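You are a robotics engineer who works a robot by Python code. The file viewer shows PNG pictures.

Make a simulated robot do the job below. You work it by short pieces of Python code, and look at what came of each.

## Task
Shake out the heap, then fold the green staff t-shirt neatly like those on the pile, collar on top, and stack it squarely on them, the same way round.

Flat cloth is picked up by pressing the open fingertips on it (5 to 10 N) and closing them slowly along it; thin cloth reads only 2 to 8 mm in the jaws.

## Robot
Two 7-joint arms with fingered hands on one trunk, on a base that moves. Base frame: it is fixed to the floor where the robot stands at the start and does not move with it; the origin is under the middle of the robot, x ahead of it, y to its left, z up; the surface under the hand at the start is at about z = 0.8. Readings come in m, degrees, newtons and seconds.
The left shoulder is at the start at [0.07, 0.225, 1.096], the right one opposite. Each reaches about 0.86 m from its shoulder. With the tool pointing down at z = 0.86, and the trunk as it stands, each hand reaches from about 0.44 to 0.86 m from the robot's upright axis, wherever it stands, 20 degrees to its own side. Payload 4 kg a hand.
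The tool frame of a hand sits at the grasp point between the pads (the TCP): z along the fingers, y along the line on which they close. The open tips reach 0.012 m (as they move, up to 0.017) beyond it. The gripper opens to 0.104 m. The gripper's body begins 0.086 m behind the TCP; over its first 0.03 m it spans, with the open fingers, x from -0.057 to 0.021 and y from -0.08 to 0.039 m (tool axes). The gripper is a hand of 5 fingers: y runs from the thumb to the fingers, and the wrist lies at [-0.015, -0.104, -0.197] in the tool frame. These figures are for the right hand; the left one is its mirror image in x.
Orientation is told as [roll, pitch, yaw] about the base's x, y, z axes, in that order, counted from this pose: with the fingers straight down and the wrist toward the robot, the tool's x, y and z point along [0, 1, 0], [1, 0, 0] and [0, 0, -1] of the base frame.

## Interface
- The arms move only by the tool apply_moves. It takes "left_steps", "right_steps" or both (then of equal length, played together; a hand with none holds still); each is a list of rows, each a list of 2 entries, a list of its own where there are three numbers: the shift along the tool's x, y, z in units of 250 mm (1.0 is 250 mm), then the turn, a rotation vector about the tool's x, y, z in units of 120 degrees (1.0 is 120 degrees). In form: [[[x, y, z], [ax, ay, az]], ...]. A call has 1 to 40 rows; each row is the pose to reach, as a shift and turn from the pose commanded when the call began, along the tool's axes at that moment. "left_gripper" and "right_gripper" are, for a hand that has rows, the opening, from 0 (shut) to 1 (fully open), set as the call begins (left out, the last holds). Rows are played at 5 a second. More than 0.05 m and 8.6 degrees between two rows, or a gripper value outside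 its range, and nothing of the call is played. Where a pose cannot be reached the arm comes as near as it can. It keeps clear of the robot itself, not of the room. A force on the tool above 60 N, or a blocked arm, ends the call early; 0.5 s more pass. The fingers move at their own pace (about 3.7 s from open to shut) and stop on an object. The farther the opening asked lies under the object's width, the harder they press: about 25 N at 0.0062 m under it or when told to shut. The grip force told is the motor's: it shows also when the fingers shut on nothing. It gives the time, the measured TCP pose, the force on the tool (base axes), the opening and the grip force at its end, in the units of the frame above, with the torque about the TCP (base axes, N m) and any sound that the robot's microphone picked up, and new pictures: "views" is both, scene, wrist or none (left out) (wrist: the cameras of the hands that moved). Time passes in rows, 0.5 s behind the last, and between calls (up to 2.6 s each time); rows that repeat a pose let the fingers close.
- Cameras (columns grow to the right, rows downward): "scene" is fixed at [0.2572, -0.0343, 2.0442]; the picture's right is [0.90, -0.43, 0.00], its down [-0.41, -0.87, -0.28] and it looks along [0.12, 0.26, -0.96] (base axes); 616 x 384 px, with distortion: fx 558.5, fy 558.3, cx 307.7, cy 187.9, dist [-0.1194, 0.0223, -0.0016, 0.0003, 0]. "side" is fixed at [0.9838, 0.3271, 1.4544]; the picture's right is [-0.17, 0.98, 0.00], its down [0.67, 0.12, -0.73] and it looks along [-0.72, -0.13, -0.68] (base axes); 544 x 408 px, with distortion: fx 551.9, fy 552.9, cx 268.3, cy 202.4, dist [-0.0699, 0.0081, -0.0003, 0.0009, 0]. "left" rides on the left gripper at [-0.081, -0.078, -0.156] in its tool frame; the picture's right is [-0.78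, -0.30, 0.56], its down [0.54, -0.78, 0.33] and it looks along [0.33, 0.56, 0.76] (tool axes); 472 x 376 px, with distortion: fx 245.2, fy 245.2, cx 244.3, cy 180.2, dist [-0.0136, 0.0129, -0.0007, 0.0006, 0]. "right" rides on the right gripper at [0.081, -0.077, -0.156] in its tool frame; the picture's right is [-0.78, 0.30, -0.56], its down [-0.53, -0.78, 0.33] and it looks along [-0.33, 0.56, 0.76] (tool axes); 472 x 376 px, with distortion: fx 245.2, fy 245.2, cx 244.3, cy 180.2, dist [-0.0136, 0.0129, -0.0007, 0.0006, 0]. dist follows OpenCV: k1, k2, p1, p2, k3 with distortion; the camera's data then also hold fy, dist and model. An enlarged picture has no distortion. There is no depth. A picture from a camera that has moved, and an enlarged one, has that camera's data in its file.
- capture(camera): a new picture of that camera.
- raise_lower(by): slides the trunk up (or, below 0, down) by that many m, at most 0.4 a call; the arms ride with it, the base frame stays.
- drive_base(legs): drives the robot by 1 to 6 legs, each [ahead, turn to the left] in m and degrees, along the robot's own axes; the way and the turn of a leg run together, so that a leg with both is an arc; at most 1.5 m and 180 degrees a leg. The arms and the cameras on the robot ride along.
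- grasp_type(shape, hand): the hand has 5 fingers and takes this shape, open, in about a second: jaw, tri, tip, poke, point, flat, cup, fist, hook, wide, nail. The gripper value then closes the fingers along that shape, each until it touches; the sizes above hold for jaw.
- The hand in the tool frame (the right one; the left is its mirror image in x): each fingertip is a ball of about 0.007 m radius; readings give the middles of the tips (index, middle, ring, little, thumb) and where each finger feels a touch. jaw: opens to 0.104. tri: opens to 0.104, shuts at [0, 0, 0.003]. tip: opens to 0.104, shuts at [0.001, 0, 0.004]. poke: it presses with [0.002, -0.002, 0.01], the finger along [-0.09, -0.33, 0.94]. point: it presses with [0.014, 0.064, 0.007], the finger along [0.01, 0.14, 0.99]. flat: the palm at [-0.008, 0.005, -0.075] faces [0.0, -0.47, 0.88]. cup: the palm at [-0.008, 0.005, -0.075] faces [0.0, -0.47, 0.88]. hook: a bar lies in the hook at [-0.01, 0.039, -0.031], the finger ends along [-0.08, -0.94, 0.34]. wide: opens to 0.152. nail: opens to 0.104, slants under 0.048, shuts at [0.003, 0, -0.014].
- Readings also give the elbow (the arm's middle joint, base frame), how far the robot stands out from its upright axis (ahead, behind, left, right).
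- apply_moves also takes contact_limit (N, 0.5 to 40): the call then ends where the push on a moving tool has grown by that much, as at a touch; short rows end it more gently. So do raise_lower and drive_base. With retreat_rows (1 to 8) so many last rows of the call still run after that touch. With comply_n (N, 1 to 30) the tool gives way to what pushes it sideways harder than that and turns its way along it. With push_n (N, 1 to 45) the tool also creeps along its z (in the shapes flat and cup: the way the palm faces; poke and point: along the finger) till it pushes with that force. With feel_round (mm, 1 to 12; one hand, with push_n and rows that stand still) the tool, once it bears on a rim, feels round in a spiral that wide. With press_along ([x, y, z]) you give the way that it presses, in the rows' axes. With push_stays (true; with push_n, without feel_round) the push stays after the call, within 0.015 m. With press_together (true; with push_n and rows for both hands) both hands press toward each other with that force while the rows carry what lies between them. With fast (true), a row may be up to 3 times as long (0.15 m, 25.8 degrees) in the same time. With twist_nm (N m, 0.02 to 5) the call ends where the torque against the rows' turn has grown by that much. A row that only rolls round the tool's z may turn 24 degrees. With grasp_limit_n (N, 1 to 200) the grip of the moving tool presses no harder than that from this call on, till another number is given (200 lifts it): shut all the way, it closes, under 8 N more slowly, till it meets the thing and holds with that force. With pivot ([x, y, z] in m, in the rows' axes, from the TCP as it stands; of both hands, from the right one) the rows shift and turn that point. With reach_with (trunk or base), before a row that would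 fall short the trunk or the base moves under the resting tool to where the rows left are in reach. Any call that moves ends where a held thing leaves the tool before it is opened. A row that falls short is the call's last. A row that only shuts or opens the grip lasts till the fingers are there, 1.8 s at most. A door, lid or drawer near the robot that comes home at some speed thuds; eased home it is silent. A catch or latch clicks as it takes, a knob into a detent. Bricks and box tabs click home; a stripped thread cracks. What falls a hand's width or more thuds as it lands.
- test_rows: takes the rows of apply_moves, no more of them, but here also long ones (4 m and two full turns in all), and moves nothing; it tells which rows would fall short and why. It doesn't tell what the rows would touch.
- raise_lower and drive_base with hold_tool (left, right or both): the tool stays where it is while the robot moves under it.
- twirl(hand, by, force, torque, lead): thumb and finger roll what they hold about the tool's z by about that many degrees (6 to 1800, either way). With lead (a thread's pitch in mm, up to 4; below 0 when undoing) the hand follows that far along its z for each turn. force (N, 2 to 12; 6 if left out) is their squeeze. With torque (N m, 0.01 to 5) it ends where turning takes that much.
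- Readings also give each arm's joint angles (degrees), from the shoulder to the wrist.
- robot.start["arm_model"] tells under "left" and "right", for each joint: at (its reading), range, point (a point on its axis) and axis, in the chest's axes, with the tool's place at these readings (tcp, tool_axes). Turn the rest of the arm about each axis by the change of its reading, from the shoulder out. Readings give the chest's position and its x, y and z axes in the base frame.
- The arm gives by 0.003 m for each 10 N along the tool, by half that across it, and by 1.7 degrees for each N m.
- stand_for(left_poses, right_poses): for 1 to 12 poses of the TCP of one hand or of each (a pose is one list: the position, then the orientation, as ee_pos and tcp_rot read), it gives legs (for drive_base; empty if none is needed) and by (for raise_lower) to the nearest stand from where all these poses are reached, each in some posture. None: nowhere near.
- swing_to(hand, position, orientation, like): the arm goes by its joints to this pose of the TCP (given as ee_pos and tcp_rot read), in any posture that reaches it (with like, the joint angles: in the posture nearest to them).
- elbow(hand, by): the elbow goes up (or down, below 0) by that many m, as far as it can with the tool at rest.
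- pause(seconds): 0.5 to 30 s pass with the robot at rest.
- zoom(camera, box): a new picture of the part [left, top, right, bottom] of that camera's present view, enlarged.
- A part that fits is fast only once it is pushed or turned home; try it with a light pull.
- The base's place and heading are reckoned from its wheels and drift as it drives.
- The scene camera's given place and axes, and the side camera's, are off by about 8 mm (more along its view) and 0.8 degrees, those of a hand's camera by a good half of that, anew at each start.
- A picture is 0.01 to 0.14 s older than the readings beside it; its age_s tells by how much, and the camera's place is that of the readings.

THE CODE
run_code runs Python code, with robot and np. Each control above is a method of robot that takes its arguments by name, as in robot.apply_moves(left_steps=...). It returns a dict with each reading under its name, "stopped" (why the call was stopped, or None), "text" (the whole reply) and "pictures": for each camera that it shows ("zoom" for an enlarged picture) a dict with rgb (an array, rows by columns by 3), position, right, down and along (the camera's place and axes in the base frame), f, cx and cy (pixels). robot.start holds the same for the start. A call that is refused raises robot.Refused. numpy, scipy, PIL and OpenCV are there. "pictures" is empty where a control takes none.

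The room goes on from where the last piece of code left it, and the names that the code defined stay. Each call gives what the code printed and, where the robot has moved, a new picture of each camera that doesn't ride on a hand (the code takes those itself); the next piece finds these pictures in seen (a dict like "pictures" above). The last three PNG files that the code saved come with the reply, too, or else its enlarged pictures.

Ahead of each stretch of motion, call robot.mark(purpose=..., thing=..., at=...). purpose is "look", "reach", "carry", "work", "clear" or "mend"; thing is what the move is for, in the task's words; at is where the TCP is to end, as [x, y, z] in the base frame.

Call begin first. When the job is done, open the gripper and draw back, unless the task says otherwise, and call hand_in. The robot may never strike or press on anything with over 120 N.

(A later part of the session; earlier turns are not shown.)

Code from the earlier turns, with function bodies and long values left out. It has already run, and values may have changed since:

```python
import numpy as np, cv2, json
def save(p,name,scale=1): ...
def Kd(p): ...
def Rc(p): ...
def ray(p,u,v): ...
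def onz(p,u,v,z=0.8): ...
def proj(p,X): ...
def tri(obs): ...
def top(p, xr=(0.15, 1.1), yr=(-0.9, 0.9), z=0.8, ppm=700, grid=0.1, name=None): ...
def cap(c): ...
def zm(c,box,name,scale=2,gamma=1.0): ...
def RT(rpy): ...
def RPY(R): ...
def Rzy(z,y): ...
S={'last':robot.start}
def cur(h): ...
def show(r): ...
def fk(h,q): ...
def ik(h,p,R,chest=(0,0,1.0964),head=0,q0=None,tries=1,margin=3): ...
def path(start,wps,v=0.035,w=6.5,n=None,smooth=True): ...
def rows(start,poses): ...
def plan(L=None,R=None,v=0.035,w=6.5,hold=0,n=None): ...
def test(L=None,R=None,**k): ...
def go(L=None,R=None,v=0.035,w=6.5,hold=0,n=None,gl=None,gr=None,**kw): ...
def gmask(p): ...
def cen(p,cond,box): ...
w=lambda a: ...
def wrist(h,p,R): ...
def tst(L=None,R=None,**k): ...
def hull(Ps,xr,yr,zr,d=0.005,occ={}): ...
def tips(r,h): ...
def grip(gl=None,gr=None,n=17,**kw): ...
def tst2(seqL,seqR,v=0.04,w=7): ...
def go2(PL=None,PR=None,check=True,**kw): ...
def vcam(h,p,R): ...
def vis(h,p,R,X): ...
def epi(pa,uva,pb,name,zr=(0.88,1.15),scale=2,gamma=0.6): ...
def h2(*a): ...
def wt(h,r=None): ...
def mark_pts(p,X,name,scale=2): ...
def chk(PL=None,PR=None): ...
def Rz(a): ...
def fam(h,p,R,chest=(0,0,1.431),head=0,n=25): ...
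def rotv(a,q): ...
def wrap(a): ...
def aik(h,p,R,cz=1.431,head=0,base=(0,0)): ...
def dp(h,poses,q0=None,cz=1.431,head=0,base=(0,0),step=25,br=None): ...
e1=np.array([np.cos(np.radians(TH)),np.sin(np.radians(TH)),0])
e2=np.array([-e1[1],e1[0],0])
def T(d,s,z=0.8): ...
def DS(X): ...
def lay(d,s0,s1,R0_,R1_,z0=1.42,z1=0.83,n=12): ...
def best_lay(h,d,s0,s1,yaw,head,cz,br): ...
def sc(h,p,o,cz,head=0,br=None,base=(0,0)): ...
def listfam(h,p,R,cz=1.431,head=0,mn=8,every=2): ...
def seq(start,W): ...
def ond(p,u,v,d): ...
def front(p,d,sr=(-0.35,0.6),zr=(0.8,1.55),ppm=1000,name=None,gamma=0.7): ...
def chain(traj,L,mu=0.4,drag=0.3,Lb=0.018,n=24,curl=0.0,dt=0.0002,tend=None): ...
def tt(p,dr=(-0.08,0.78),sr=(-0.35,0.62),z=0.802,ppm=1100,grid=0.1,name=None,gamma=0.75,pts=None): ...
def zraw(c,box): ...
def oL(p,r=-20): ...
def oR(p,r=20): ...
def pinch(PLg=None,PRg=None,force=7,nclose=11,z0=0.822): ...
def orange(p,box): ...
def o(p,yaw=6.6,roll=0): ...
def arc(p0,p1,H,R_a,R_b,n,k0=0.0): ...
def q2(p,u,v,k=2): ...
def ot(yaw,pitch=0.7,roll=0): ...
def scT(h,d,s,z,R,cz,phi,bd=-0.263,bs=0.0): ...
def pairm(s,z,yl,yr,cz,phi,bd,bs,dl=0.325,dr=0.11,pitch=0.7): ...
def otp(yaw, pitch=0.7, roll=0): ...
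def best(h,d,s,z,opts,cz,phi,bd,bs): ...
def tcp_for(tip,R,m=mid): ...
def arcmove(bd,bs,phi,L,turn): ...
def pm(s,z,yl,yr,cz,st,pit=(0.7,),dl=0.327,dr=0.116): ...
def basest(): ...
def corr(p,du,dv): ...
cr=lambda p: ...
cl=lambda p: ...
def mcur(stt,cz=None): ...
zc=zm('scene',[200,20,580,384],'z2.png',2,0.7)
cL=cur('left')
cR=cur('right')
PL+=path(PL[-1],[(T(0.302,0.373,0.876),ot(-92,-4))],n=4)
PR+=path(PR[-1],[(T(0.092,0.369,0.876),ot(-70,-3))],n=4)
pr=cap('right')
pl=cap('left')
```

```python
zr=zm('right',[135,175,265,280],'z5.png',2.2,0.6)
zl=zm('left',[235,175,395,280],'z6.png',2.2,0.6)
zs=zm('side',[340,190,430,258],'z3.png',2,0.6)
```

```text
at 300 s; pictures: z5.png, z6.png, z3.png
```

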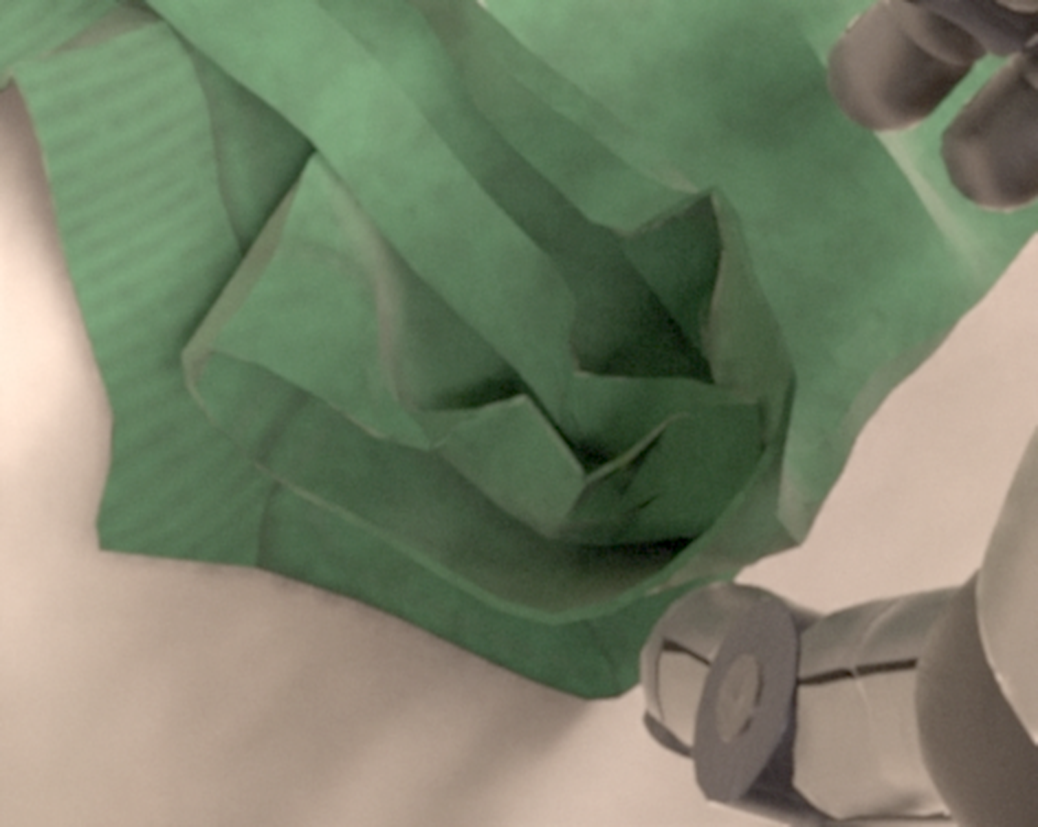

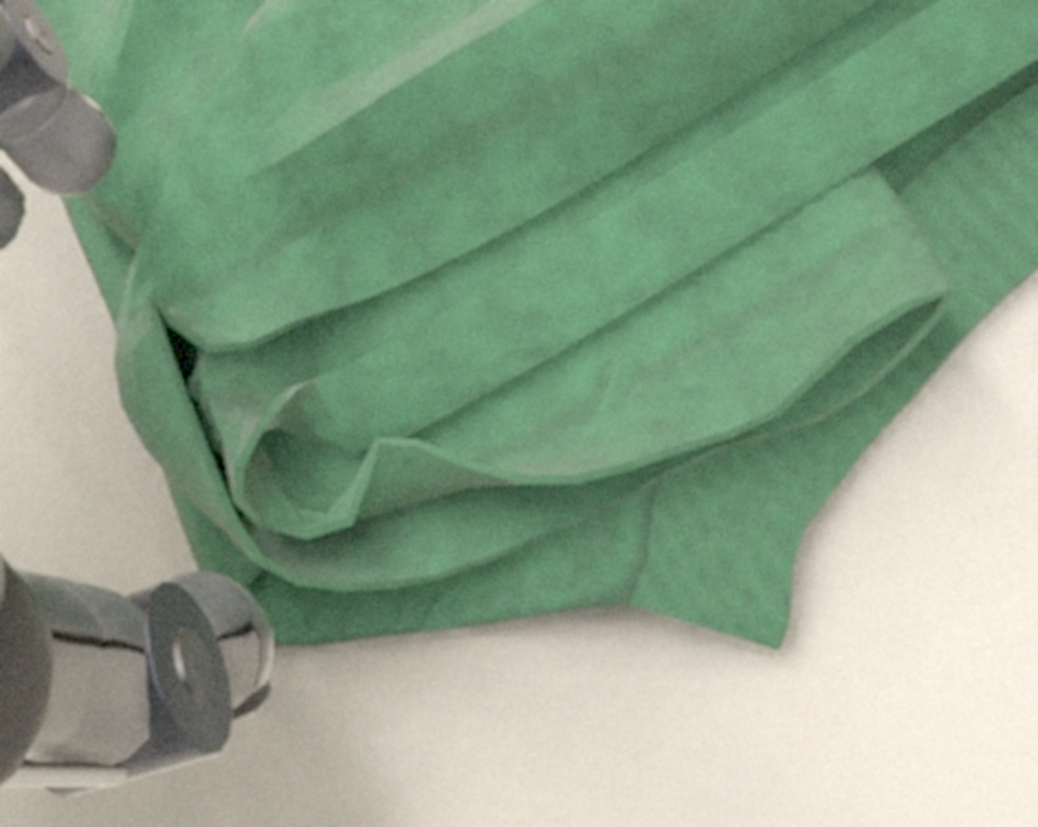

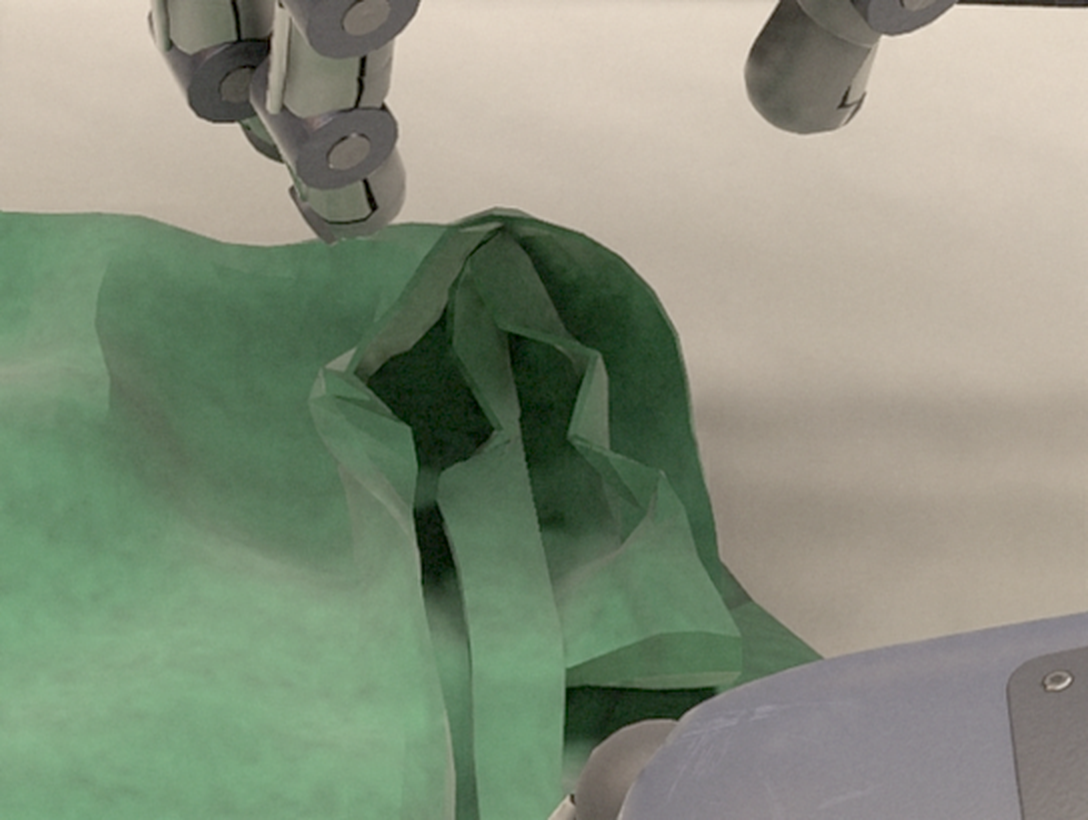

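```python
def shiftcam(p,dd,ds_):
    q=dict(p); q['position']=np.array(p['position'])+dd*e1+ds_*e2; return q
def zcorr(p,base,du,dv):
    k=p['f']/base['f']; return corr(p,du*k,dv*k)
zrc=zcorr(zr,pr,-1.5,-4.5); zlc=zcorr(zl,pl,3.5,-5)
zso=shiftcam(zs,-0.017,0.011)
for nm,a,b in [('front hem peak',(712,192),(318,385)),('corner top',(775,440),(497,212)),('flap inner',(188,357),(738,640)),('back hem',(578,370),(497,432)),('inner flap',(525,398),(598,355))]:
    X=tri([q2(zrc,*a,k=2.2),q2(zso,*b)]); print(nm,DS(X[0]).round(3),np.round(X[1],4))
for nm,a,b in [('far front hem',(160,312),(148,55)),('far loop',(300,385),(80,78))]:
    X=tri([q2(zlc,*a,k=2.2),(cr(pr),*h2(*b))]); print(nm,DS(X[0]).round(3),np.round(X[1],4))
RLp=ot(-99,-6); RRp=ot(-70,-6)
PL=path(cur('left'),[(T(0.301,0.351,0.856),RLp),(T(0.301,0.367,0.828),RLp)],n=6)
PR=path(cur('right'),[(T(0.095,0.347,0.856),RRp),(T(0.094,0.362,0.828),RRp)],n=6)
print(chk(PL+[(T(0.301,0.367,0.81),RLp)],PR+[(T(0.094,0.362,0.81),RRp)]))
```

```text
front hem peak [0.107 0.341 0.837] [0.0004 0.0004]
corner top [0.085 0.365 0.849] [0.0004 0.0004]
flap inner [0.133 0.396 0.82 ] [0. 0.]
back hem [0.103 0.366 0.827] [0.0006 0.0006]
inner flap [0.105 0.378 0.842] [0.0022 0.0022]
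far front hem [0.313 0.34  0.828] [0.0019 0.0019]
far loop [0.287 0.38  0.853] [0.0028 0.0028]
every row is in reach
at 300 s; pictures: scene, side
```

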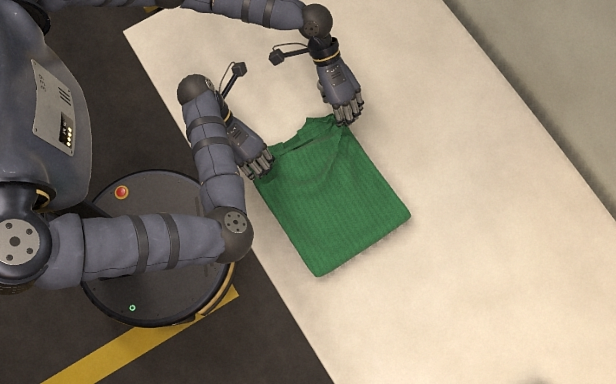

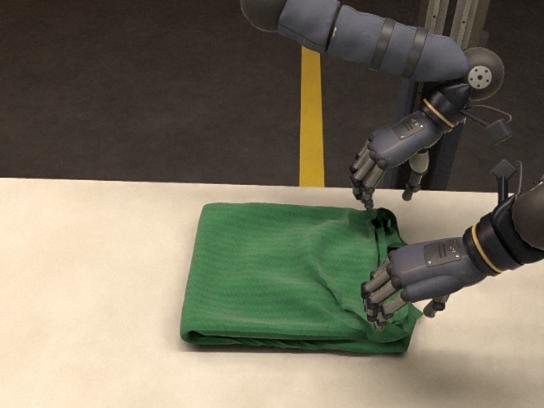

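```python
robot.mark(purpose='reach',thing='shoulder corners of the folded green t-shirt, all layers',at=T(0.301,0.367,0.815).tolist())
PL=path(cur('left'),[(T(0.301,0.363,0.862),RLp),(T(0.301,0.361,0.832),RLp)],n=5)
PR=path(cur('right'),[(T(0.096,0.359,0.862),RRp),(T(0.096,0.357,0.832),RRp)],n=5)
r=go2(PL,PR,gl=0.62,gr=0.62)
for h in ['left','right']: print(h,DS(wt(h)).round(3).tolist())
pr=cap('right'); pl=cap('left')
zr=zm('right',[150,160,310,290],'z5.png',2.2,0.6)
zl=zm('left',[180,160,340,290],'z6.png',2.2,0.6)
zs=zm('side',[320,190,450,370],'z3.png',2,0.6)
```

```text
t 302.1 stopped: None
  left [0.5189, 0.4228, 0.8321] [-0.2, -6.1, -92.6] F [0.2, -1.9, 0.0] open 0.0649 grip 0.1 q [44.1, 14.2, -44.0, 46.7, 81.0, -61.1, -75.1]
  right [0.3156, 0.3944, 0.8322] [-0.1, -6.2, -63.3] F [-0.1, 0.8, 0.2] open 0.0637 grip 0.1 q [54.4, -0.5, -107.7, 84.5, 30.5, -109.0, 145.5]
  base [-0.0859, 0.4885, -13.6] chest [-0.0848, 0.4883, 1.317]
left [[0.289, 0.323, 0.832], [0.305, 0.32, 0.831], [0.322, 0.317, 0.836], [0.337, 0.313, 0.848], [0.308, 0.399, 0.824]]
right [[0.115, 0.321, 0.832], [0.099, 0.314, 0.832], [0.083, 0.31, 0.837], [0.07, 0.304, 0.848], [0.082, 0.392, 0.825]]
at 302 s; pictures: scene, side, z5.png, z6.png, z3.png
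```

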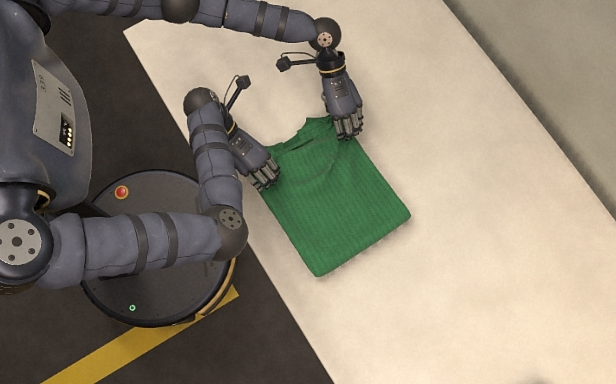

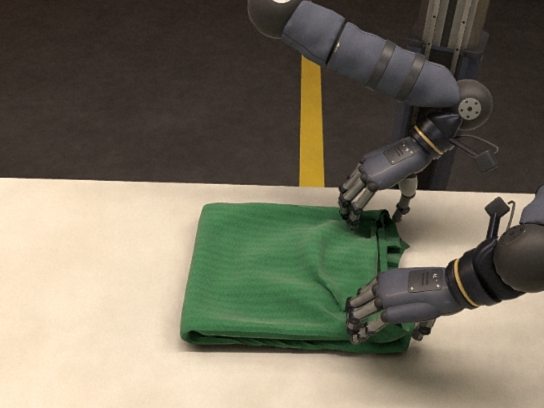

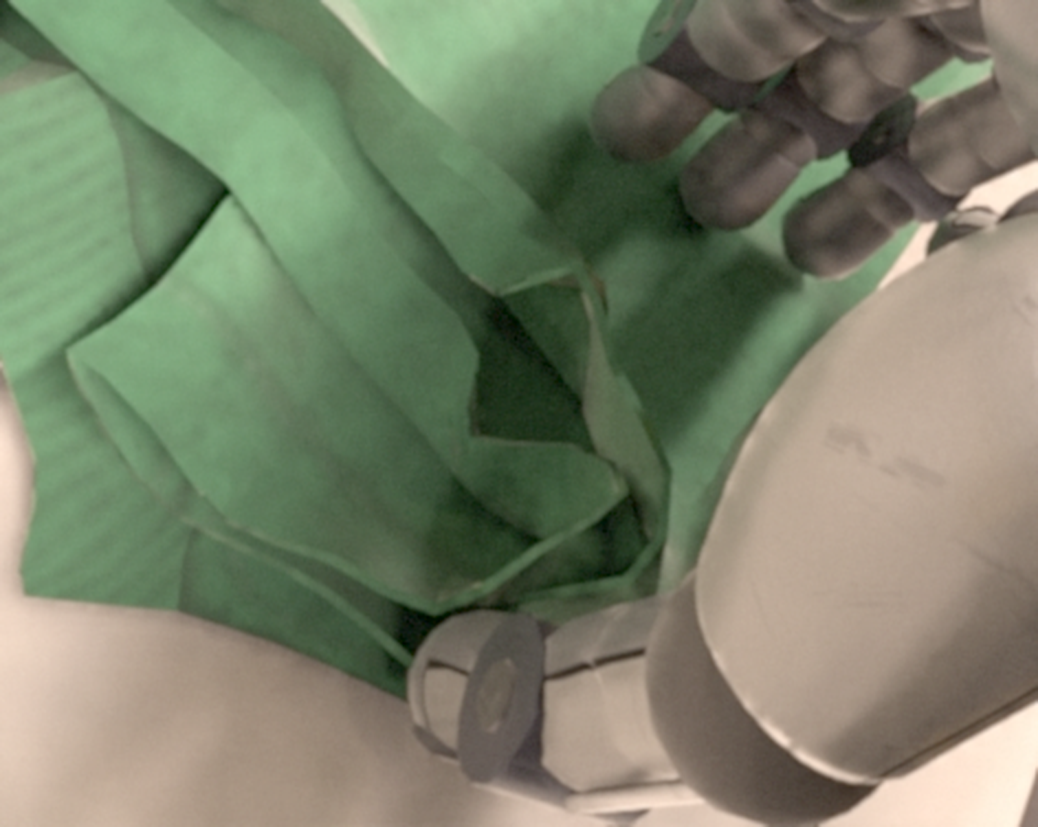

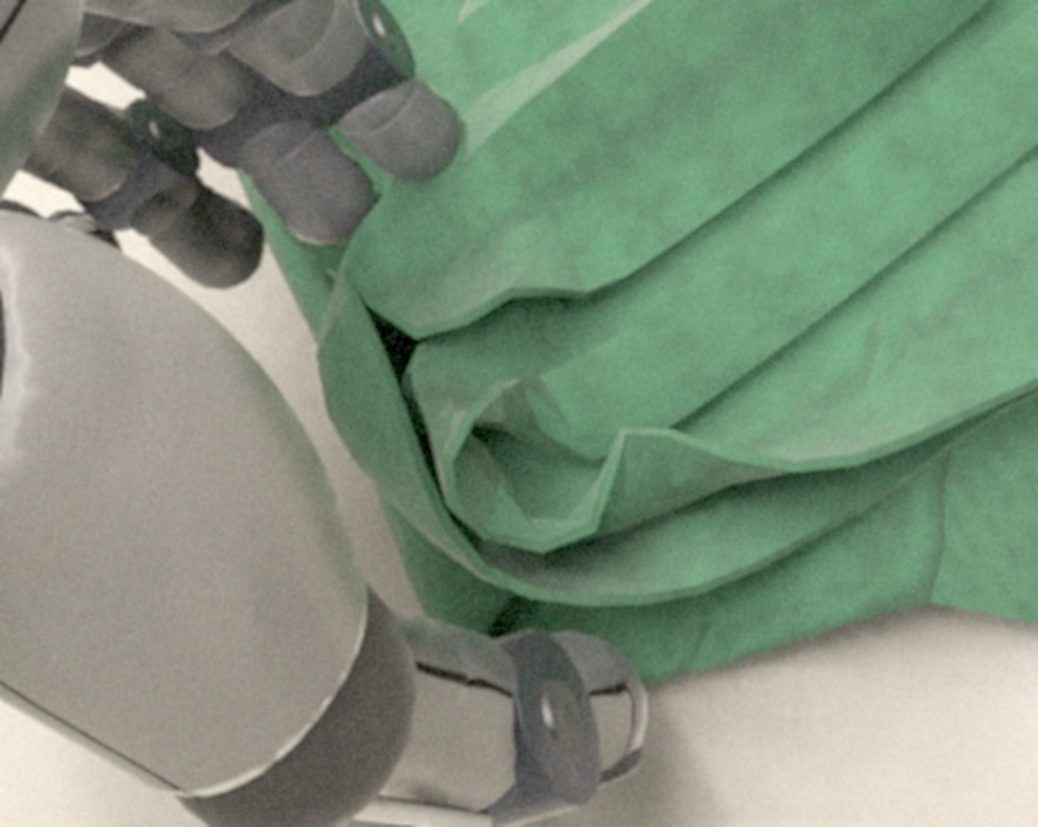

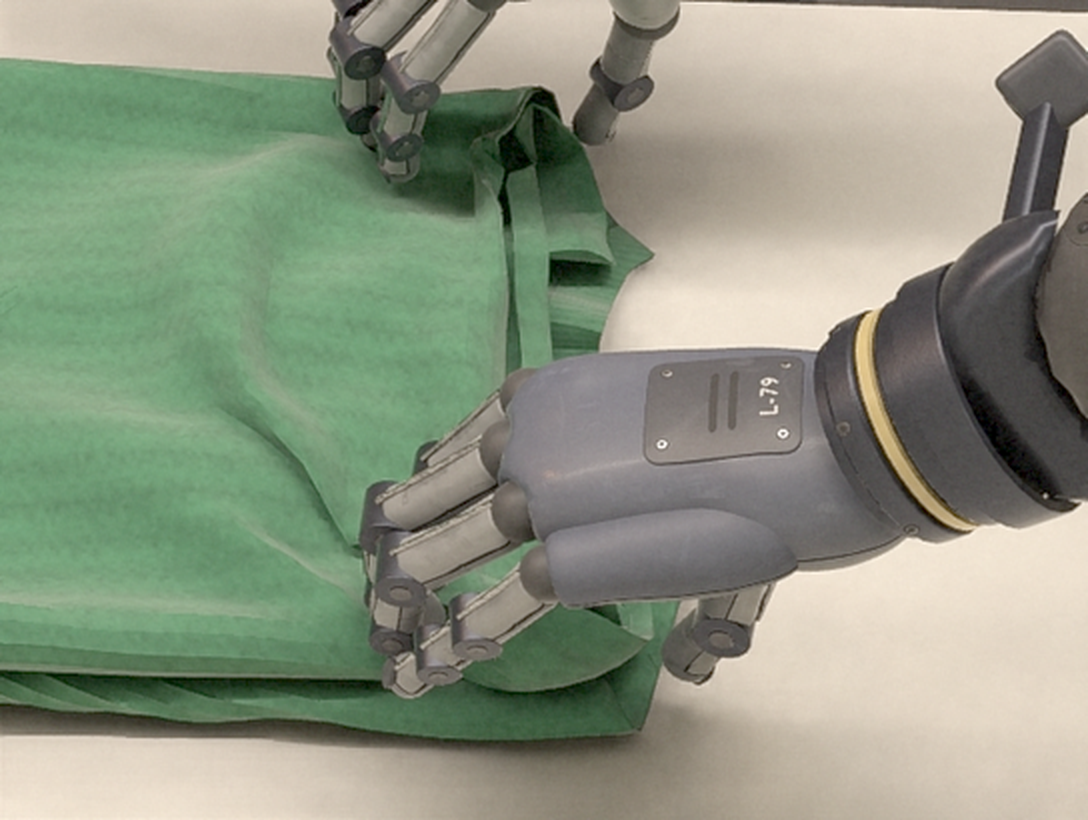

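```python
PL=path(cur('left'),[(T(0.301,0.371,0.825),RLp)],n=3)
PR=path(cur('right'),[(T(0.094,0.368,0.825),RRp)],n=3)
r=go2(PL,PR,gl=0.55,gr=0.55)
z=[[[0,0,0],[0,0,0]]]*7
r=robot.apply_moves(left_steps=z,right_steps=z,push_n=7); show(r)
for h in ['left','right']: print(h,DS(wt(h)).round(3).tolist())
r=grip(gl=0.0,gr=0.0,n=13,push_n=7)
for h in ['left','right']: print(h,DS(wt(h)).round(3).tolist())
pr=cap('right'); pl=cap('left')
zr=zm('right',[150,160,310,290],'z5.png',2.2,0.6)
zl=zm('left',[180,160,340,290],'z6.png',2.2,0.6)
zs=zm('side',[320,190,450,370],'z3.png',2,0.6)
```

```text
t 303.2 stopped: None
  left [0.5174, 0.4339, 0.8247] [-0.3, -6.2, -92.5] F [0.9, 0.9, -0.2] open 0.0554 grip 0.1 q [43.2, 15.0, -43.5, 46.5, 81.6, -61.1, -76.7]
  right [0.3125, 0.4071, 0.8248] [-0.1, -6.2, -63.3] F [0.5, 0.0, -1.2] open 0.0315 grip 3.4 q [50.8, -2.0, -105.2, 81.8, 26.5, -109.8, 143.3]
  base [-0.0858, 0.4885, -13.6] chest [-0.0848, 0.4885, 1.3175]
t 305.1 stopped: None
  left [0.5171, 0.4318, 0.8175] [0.0, -6.3, -92.6] F [0.9, 0.7, 5.8] open 0.0566 grip 0.0 q [43.2, 14.0, -43.2, 44.2, 81.8, -60.4, -78.6]
  right [0.3128, 0.4065, 0.8164] [0.1, -6.3, -63.3] F [-0.3, -0.8, 6.2] open 0.0246 grip 0.6 q [50.0, -2.2, -105.5, 80.2, 25.6, -108.5, 143.2]
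  base [-0.0858, 0.4885, -13.6] chest [-0.0861, 0.4884, 1.3175]
left [[0.288, 0.336, 0.817], [0.306, 0.331, 0.818], [0.321, 0.33, 0.821], [0.338, 0.326, 0.834], [0.307, 0.405, 0.811]]
right [[0.106, 0.352, 0.815], [0.091, 0.345, 0.815], [0.074, 0.344, 0.818], [0.06, 0.338, 0.83], [0.087, 0.386, 0.812]]
t 310.6 stopped: None
  left [0.517, 0.4315, 0.8182] [0.1, -6.3, -92.6] F [-1.0, 1.0, 7.1] open 0.0085 grip 25.3 q [43.3, 13.9, -43.2, 44.1, 81.8, -60.5, -78.6]
  right [0.313, 0.4054, 0.8164] [0.2, -6.3, -63.3] F [-0.2, -0.7, 7.4] open 0.0115 grip 24.3 q [50.0, -2.0, -105.4, 80.3, 25.5, -108.5, 143.1]
  base [-0.0858, 0.4885, -13.6] chest [-0.0866, 0.4884, 1.3175]
left [[-0.0051, 0.0193, 0.003], [0.0124, 0.0166, 0.0045], [0.0282, 0.0125, 0.0001], [0.0433, 0.0152, -0.0122], [-0.0011, 0.0004, 0.002]] []
right [[0.0064, 0.0129, 0.0031], [-0.0116, 0.0118, 0.0037], [-0.0277, 0.0084, 0.0002], [-0.0436, 0.0093, -0.0127], [0.0022, -0.0017, -0.0017]] []
left [[0.292, 0.351, 0.817], [0.31, 0.35, 0.816], [0.326, 0.352, 0.82], [0.341, 0.349, 0.832], [0.299, 0.369, 0.816]]
right [[0.105, 0.357, 0.815], [0.088, 0.351, 0.814], [0.071, 0.349, 0.817], [0.056, 0.344, 0.83], [0.096, 0.369, 0.818]]
at 311 s; pictures: scene, side, z5.png, z6.png, z3.png
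```

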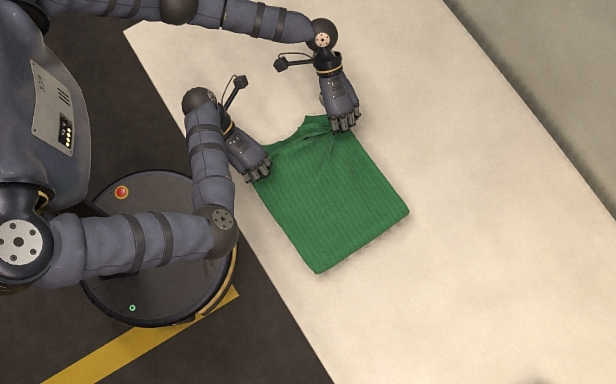

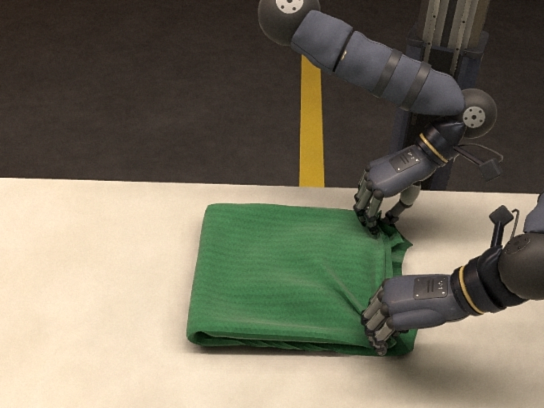

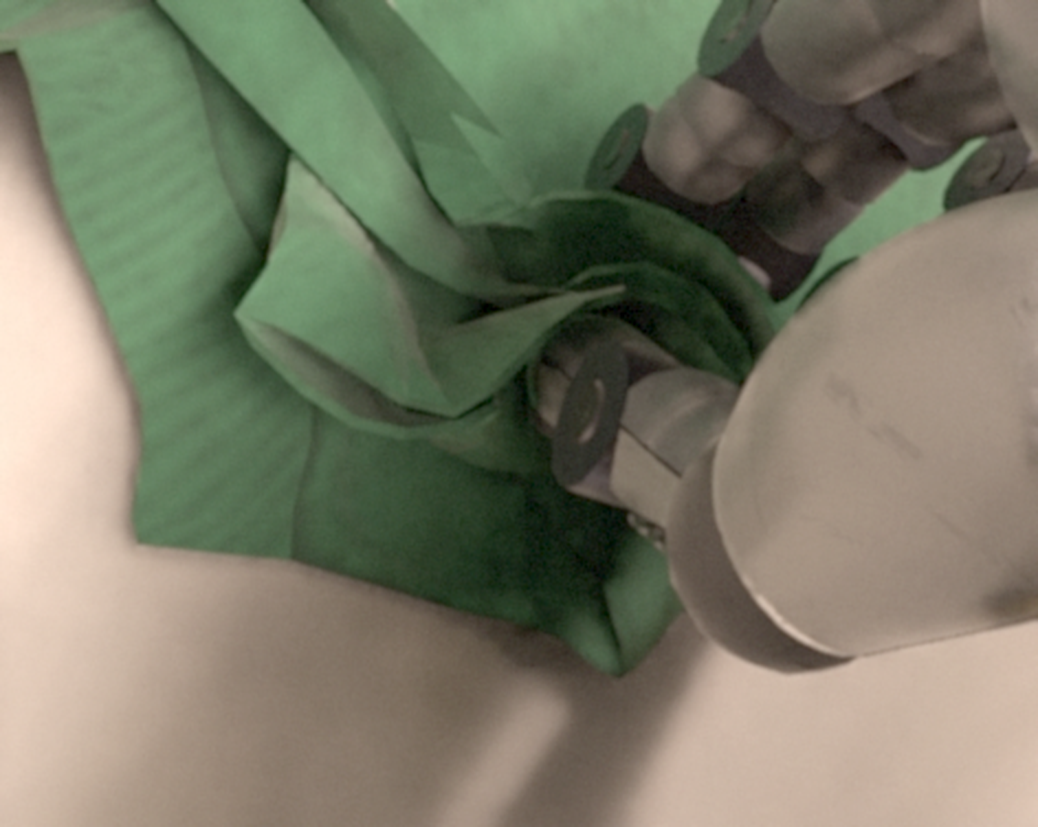

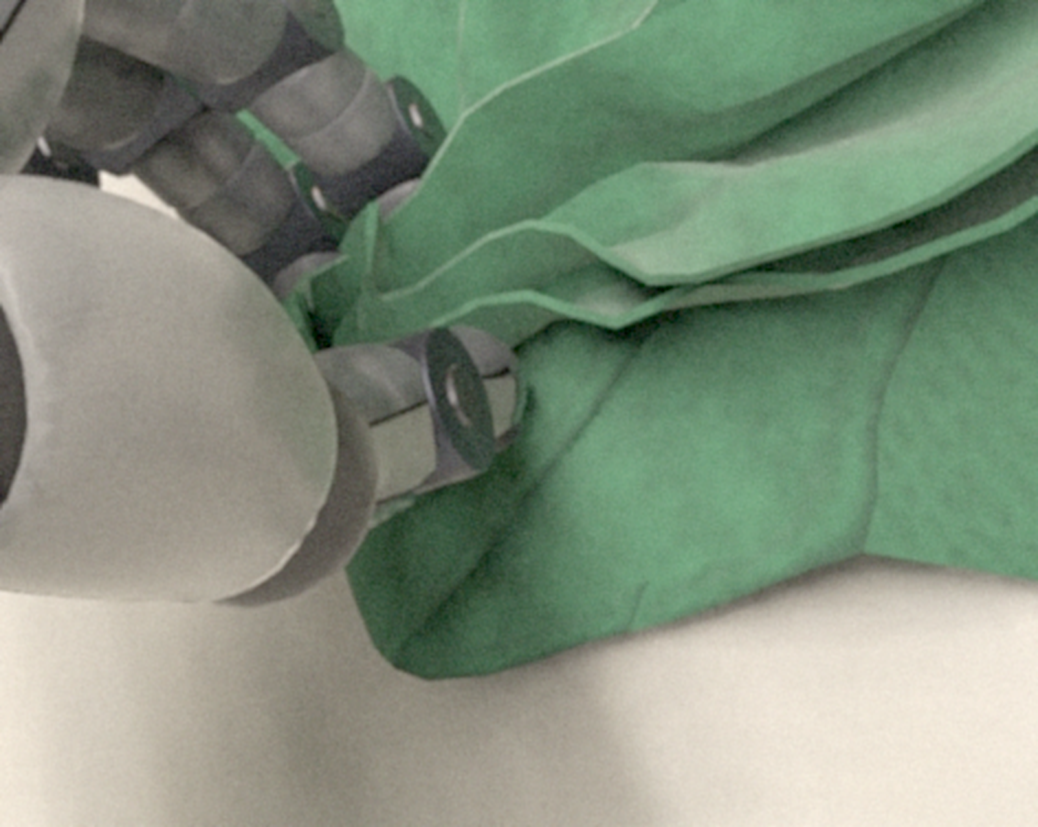

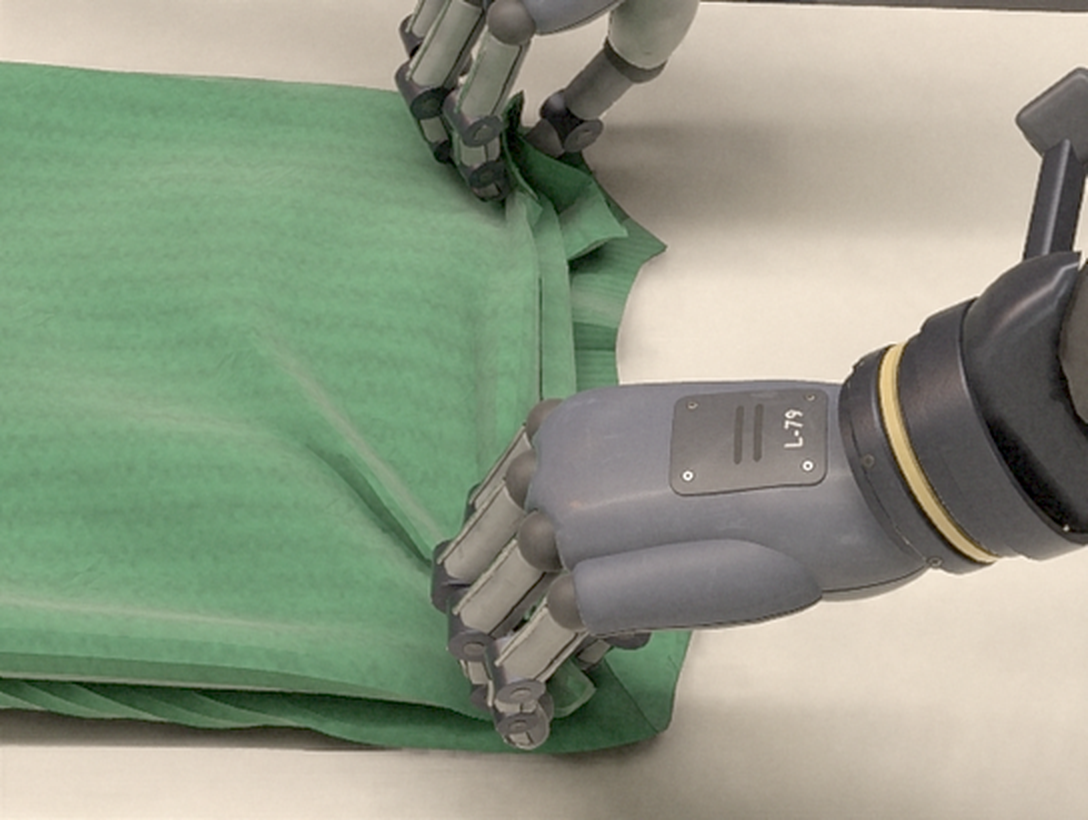

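```python
robot.mark(purpose='carry',thing='folded green t-shirt',at=T(0.301,0.36,0.852).tolist())
PL=path(cur('left'),[(T(0.301,0.365,0.852),RLp)],n=4)
PR=path(cur('right'),[(T(0.094,0.362,0.852),RRp)],n=4)
r=go2(PL,PR)
pr=cap('right'); pl=cap('left')
zr=zm('right',[130,160,310,310],'z5.png',2.2,0.6)
zl=zm('left',[180,160,360,310],'z6.png',2.2,0.6)
zs=zm('side',[320,180,450,370],'z3.png',2,0.6)
```

```text
t 311.9 stopped: None
  left [0.5187, 0.4289, 0.8487] [0.0, -5.8, -92.1] F [1.9, -2.3, -1.3] open 0.0083 grip 25.1 q [43.4, 16.5, -43.6, 52.3, 79.6, -62.2, -71.0]
  right [0.3133, 0.401, 0.849] [-0.2, -5.4, -63.7] F [-0.2, 1.1, -1.5] open 0.0076 grip 24.7 q [52.1, 0.2, -102.3, 86.8, 27.1, -113.0, 142.3]
  base [-0.0858, 0.4885, -13.6] chest [-0.0849, 0.4884, 1.3174]
at 312 s; pictures: scene, side, z5.png, z6.png, z3.png
```

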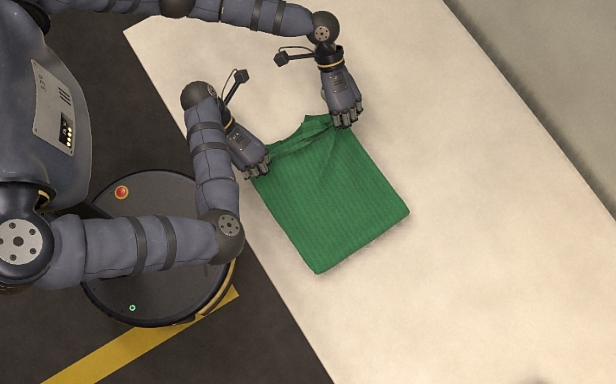

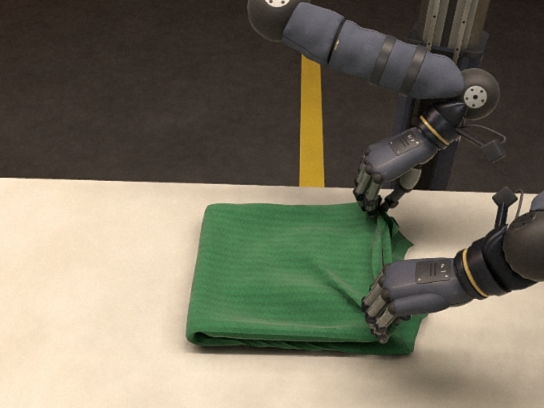

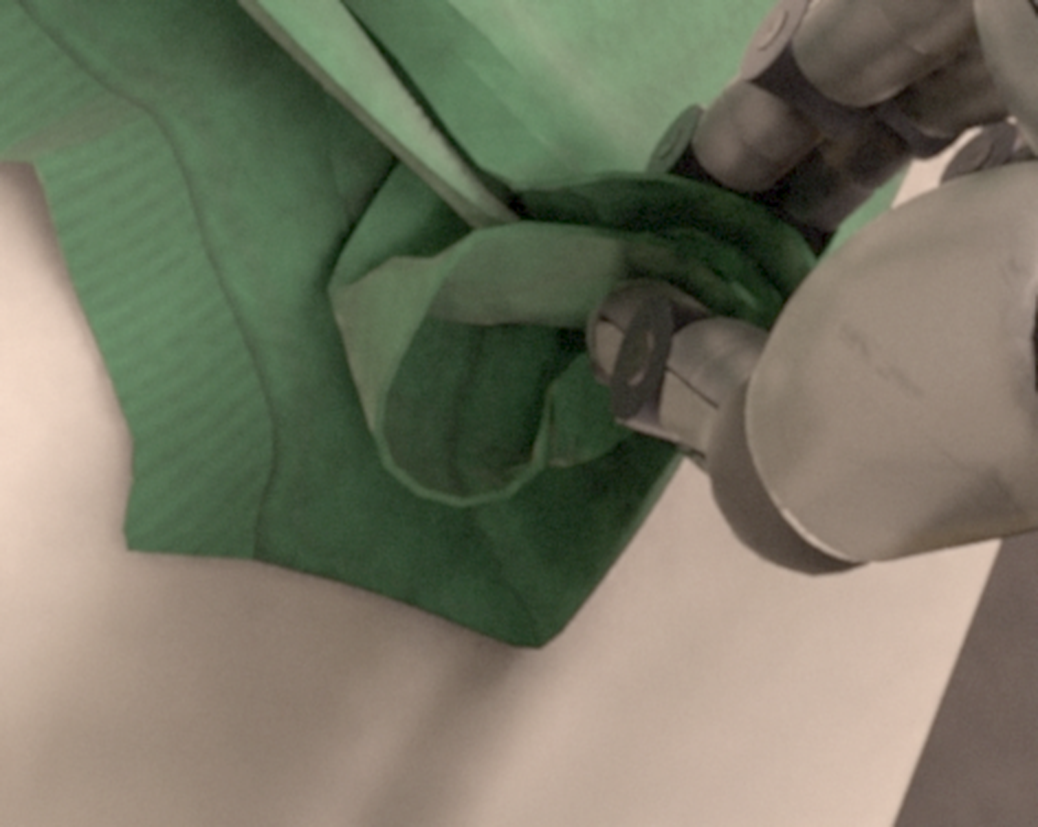

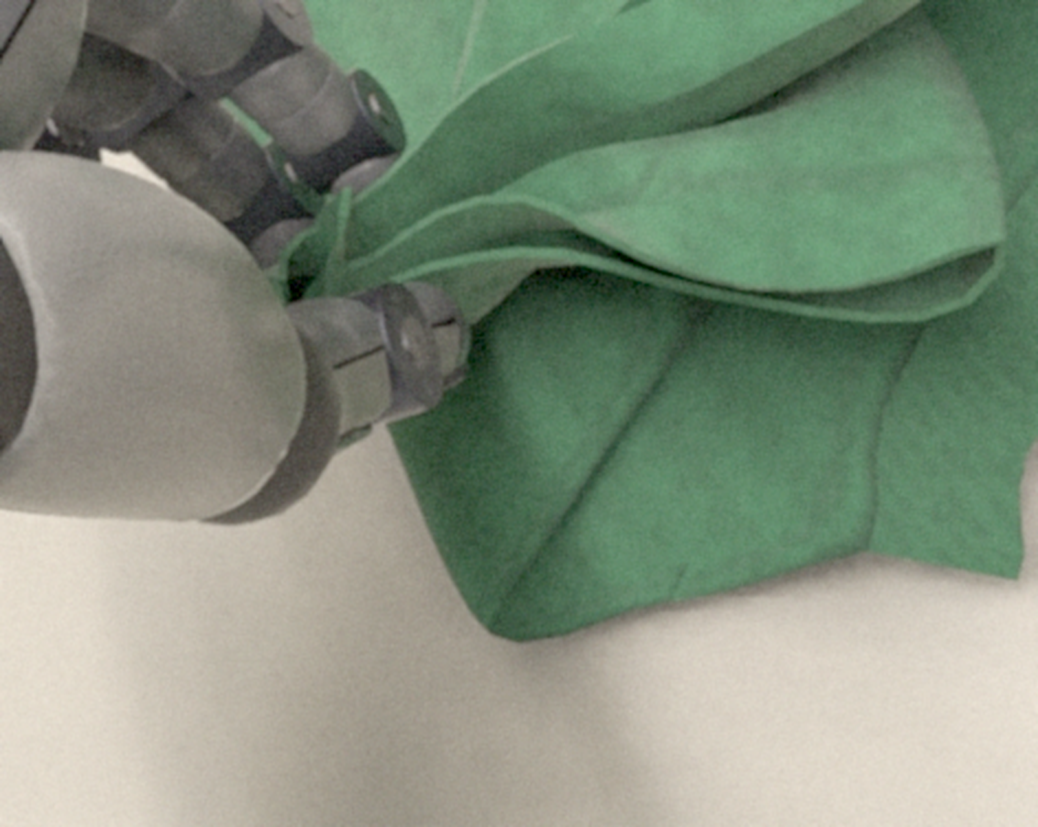

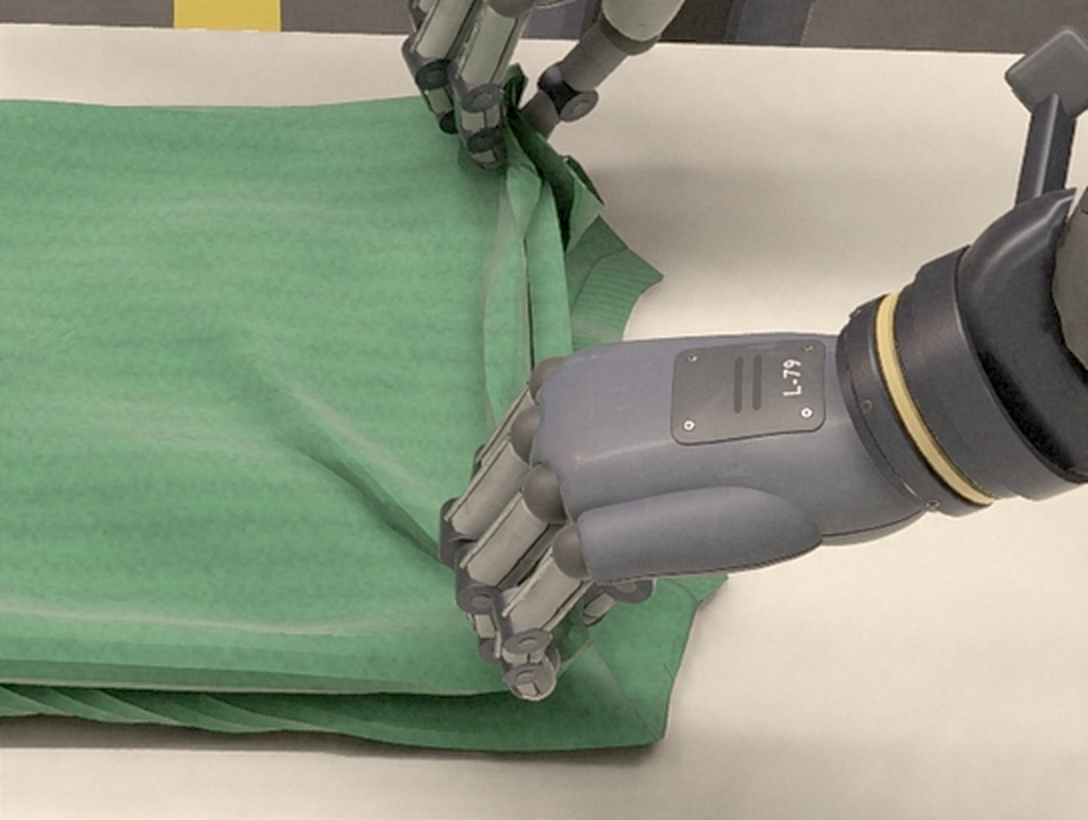

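```python
st=basest(); print(st)
for phi in (-20.2,-14,-8):
  for cz in (1.25,1.317,1.38):
    for bs in (0.495,0.56):
        s2=(st[0],bs,phi)
        print(phi,cz,bs,'R',[[scT('right',0.094,0.378,0.815,ot(y,p),cz,phi,st[0],bs) for p in (-12,-25)] for y in (-70,-60,-50)],'L',[[scT('left',0.301,0.38,0.815,ot(y,p),cz,phi,st[0],bs) for p in (-12,-25)] for y in (-99,-85)])
```

```text
(np.float64(-0.2920845852727487), np.float64(0.4951242035080816), -20.2)
-20.2 1.25 0.495 R [[0, -3], [3, 1], [7, 7]] L [[37, 36], [42, 41]]
-20.2 1.25 0.56 R [[6, 3], [9, 7], [13, 14]] L [[27, 27], [32, 34]]
-20.2 1.317 0.495 R [[1, -2], [6, 2], [10, 7]] L [[29, 26], [36, 33]]
-20.2 1.317 0.56 R [[8, 4], [12, 10], [18, 15]] L [[17, -99], [25, 25]]
-20.2 1.38 0.495 R [[0, -8], [4, -2], [8, 3]] L [[-99, -99], [26, 21]]
-20.2 1.38 0.56 R [[10, 3], [14, 8], [18, 13]] L [[-99, -99], [-99, -99]]
-14 1.25 0.495 R [[3, -1], [4, 2], [9, 8]] L [[26, 26], [32, 34]]
-14 1.25 0.56 R [[6, 3], [10, 9], [15, 13]] L [[14, 14], [22, 24]]
-14 1.317 0.495 R [[3, 0], [7, 4], [12, 10]] L [[16, -99], [25, 25]]
-14 1.317 0.56 R [[10, 6], [14, 12], [19, 17]] L [[-99, -99], [13, 14]]
-14 1.38 0.495 R [[5, -2], [9, 2], [13, 8]] L [[-99, -99], [-99, -99]]
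-14 1.38 0.56 R [[12, 7], [16, 12], [21, 17]] L [[-99, -99], [-99, -99]]
-8 1.25 0.495 R [[2, 0], [6, 3], [10, 7]] L [[14, 13], [22, 24]]
-8 1.25 0.56 R [[5, 5], [9, 9], [14, 11]] L [[-99, -99], [10, 13]]
-8 1.317 0.495 R [[6, 0], [9, 6], [13, 11]] L [[-99, -99], [14, 13]]
-8 1.317 0.56 R [[9, 7], [15, 12], [20, 18]] L [[-99, -99], [-99, -99]]
-8 1.38 0.495 R [[8, 2], [11, 6], [16, 12]] L [[-99, -99], [-99, -99]]
-8 1.38 0.56 R [[13, 8], [17, 14], [22, 19]] L [[-99, -99], [-99, -99]]
at 312 s; pictures: none, as the robot has not moved
```

```python
zrc=zcorr(zr,pr,-1.5,-4.5); zlc=zcorr(zl,pl,3.5,-5)
for nm,a in [('corner',(540,647)),('sh edge',(400,600)),('collar base',(255,557)),('neck tip',(127,548)),('side',(680,460))]:
    print('R',nm,DS(onz(*q2(zrc,*a,k=2.2),0.805)).round(3))
for nm,a in [('corner',(505,638)),('sh edge',(680,602)),('collar base',(865,552)),('neck tip',(1018,577)),('side',(392,430))]:
    print('L',nm,DS(onz(*q2(zlc,*a,k=2.2),0.805)).round(3))
for h in ['left','right']: print(h,DS(wt(h)).round(3).tolist(),tips(S['last'],h).tolist())
```

```text
R corner [0.063 0.383 0.805]
R sh edge [0.085 0.394 0.805]
R collar base [0.106 0.405 0.805]
R neck tip [0.119 0.416 0.805]
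R side [0.061 0.34  0.805]
L corner [0.328 0.392 0.805]
L sh edge [0.3   0.402 0.805]
L collar base [0.274 0.411 0.805]
L neck tip [0.259 0.424 0.805]
L side [0.332 0.35  0.805]
left [[0.294, 0.348, 0.848], [0.311, 0.349, 0.847], [0.328, 0.35, 0.85], [0.342, 0.346, 0.862], [0.3, 0.366, 0.847]] [[-0.0051, 0.0193, 0.003], [0.0123, 0.0151, 0.0035], [0.0282, 0.0125, 0.0001], [0.0433, 0.0152, -0.0122], [-0.0011, 0.0004, 0.002]]
right [[0.102, 0.351, 0.847], [0.088, 0.348, 0.847], [0.07, 0.348, 0.85], [0.056, 0.342, 0.862], [0.094, 0.365, 0.849]] [[0.0034, 0.0134, 0.0034], [-0.0111, 0.0106, 0.0033], [-0.0275, 0.0052, 0.0], [-0.0429, 0.0079, -0.0121], [0.0002, -0.0028, -0.0004]]
at 312 s; pictures: none, as the robot has not moved
```

```python
robot.mark(purpose='mend',thing='regrip the folded green t-shirt: the shoulder layers were missed',at=T(0.301,0.384,0.82).tolist())
yL,yR=-101,-55
gL_=T(0.301,0.385,0.826); gR_=T(0.0905,0.379,0.826)
P1L=path(cur('left'),[(T(0.301,0.371,0.830),ot(-100,-4))],n=3); P1R=path(cur('right'),[(T(0.094,0.368,0.830),ot(-66,-4))],n=3)
P2L=path(P1L[-1],[(T(0.301,0.384,0.831),ot(yL,-4))],n=6); P2R=path(P1R[-1],[(T(0.091,0.379,0.831),ot(yR,-4))],n=6)
P2L+=path(P2L[-1],[(gL_,ot(yL,-13))],n=3); P2R+=path(P2R[-1],[(gR_,ot(yR,-13))],n=3)
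print(chk(P1L+P2L+[(gL_-[0,0,0.009],ot(yL,-13)),(gL_-[0,0,0.011],ot(yL,-24))],P1R+P2R+[(gR_-[0,0,0.009],ot(yR,-13)),(gR_-[0,0,0.011],ot(yR,-24))]))
```

```text
every row is in reach
at 312 s; pictures: scene, side
```

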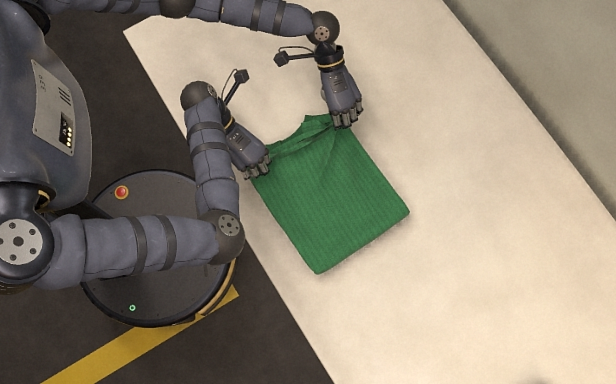

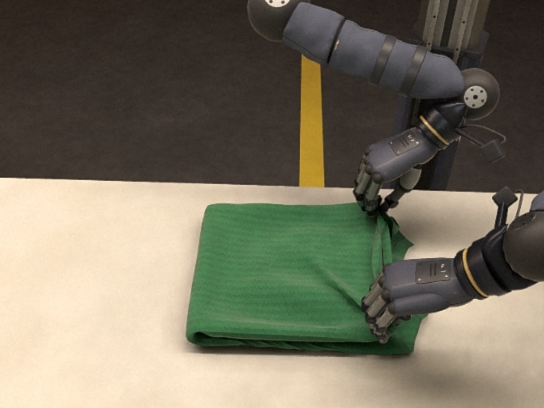

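```python
r=go2(P1L,P1R)
r=go2(P2L,P2R,gl=0.43,gr=0.43)
for h in ['left','right']: print(h,DS(wt(h)).round(3).tolist())
pr=cap('right'); pl=cap('left')
zr=zm('right',[130,160,310,310],'z5.png',2.2,0.6)
zl=zm('left',[180,160,360,310],'z6.png',2.2,0.6)
zs=zm('side',[320,180,450,370],'z3.png',2,0.6)
```

```text
t 313.0 stopped: None
  left [0.5179, 0.4326, 0.8297] [-0.2, -4.0, -93.4] F [-0.2, 0.0, 1.2] open 0.0083 grip 25.5 q [44.1, 14.7, -44.3, 47.3, 79.2, -62.3, -74.5]
  right [0.3116, 0.4063, 0.8301] [-0.1, -4.1, -59.6] F [0.1, -0.5, 0.6] open 0.0067 grip 25.3 q [51.2, 0.5, -104.2, 85.9, 25.3, -108.4, 140.1]
  base [-0.0858, 0.4885, -13.6] chest [-0.0849, 0.4882, 1.3175]
t 315.2 stopped: None
  left [0.5163, 0.4473, 0.8256] [0.4, -13.3, -94.5] F [-0.4, 0.2, 1.4] open 0.0453 grip 0.0 q [40.9, 16.1, -37.7, 44.6, 88.0, -63.8, -87.3]
  right [0.3087, 0.4179, 0.8252] [0.2, -13.2, -48.0] F [-2.2, 0.2, -0.8] open 0.0442 grip 0.1 q [51.8, -3.1, -113.7, 85.7, 17.9, -109.1, 138.4]
  base [-0.0858, 0.4885, -13.6] chest [-0.0847, 0.4885, 1.3174]
left [[0.29, 0.356, 0.829], [0.306, 0.354, 0.828], [0.323, 0.351, 0.833], [0.337, 0.35, 0.846], [0.307, 0.413, 0.816]]
right [[0.113, 0.359, 0.828], [0.1, 0.348, 0.829], [0.085, 0.339, 0.832], [0.074, 0.332, 0.844], [0.076, 0.403, 0.815]]
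at 316 s; pictures: scene, side, z5.png, z6.png, z3.png
```

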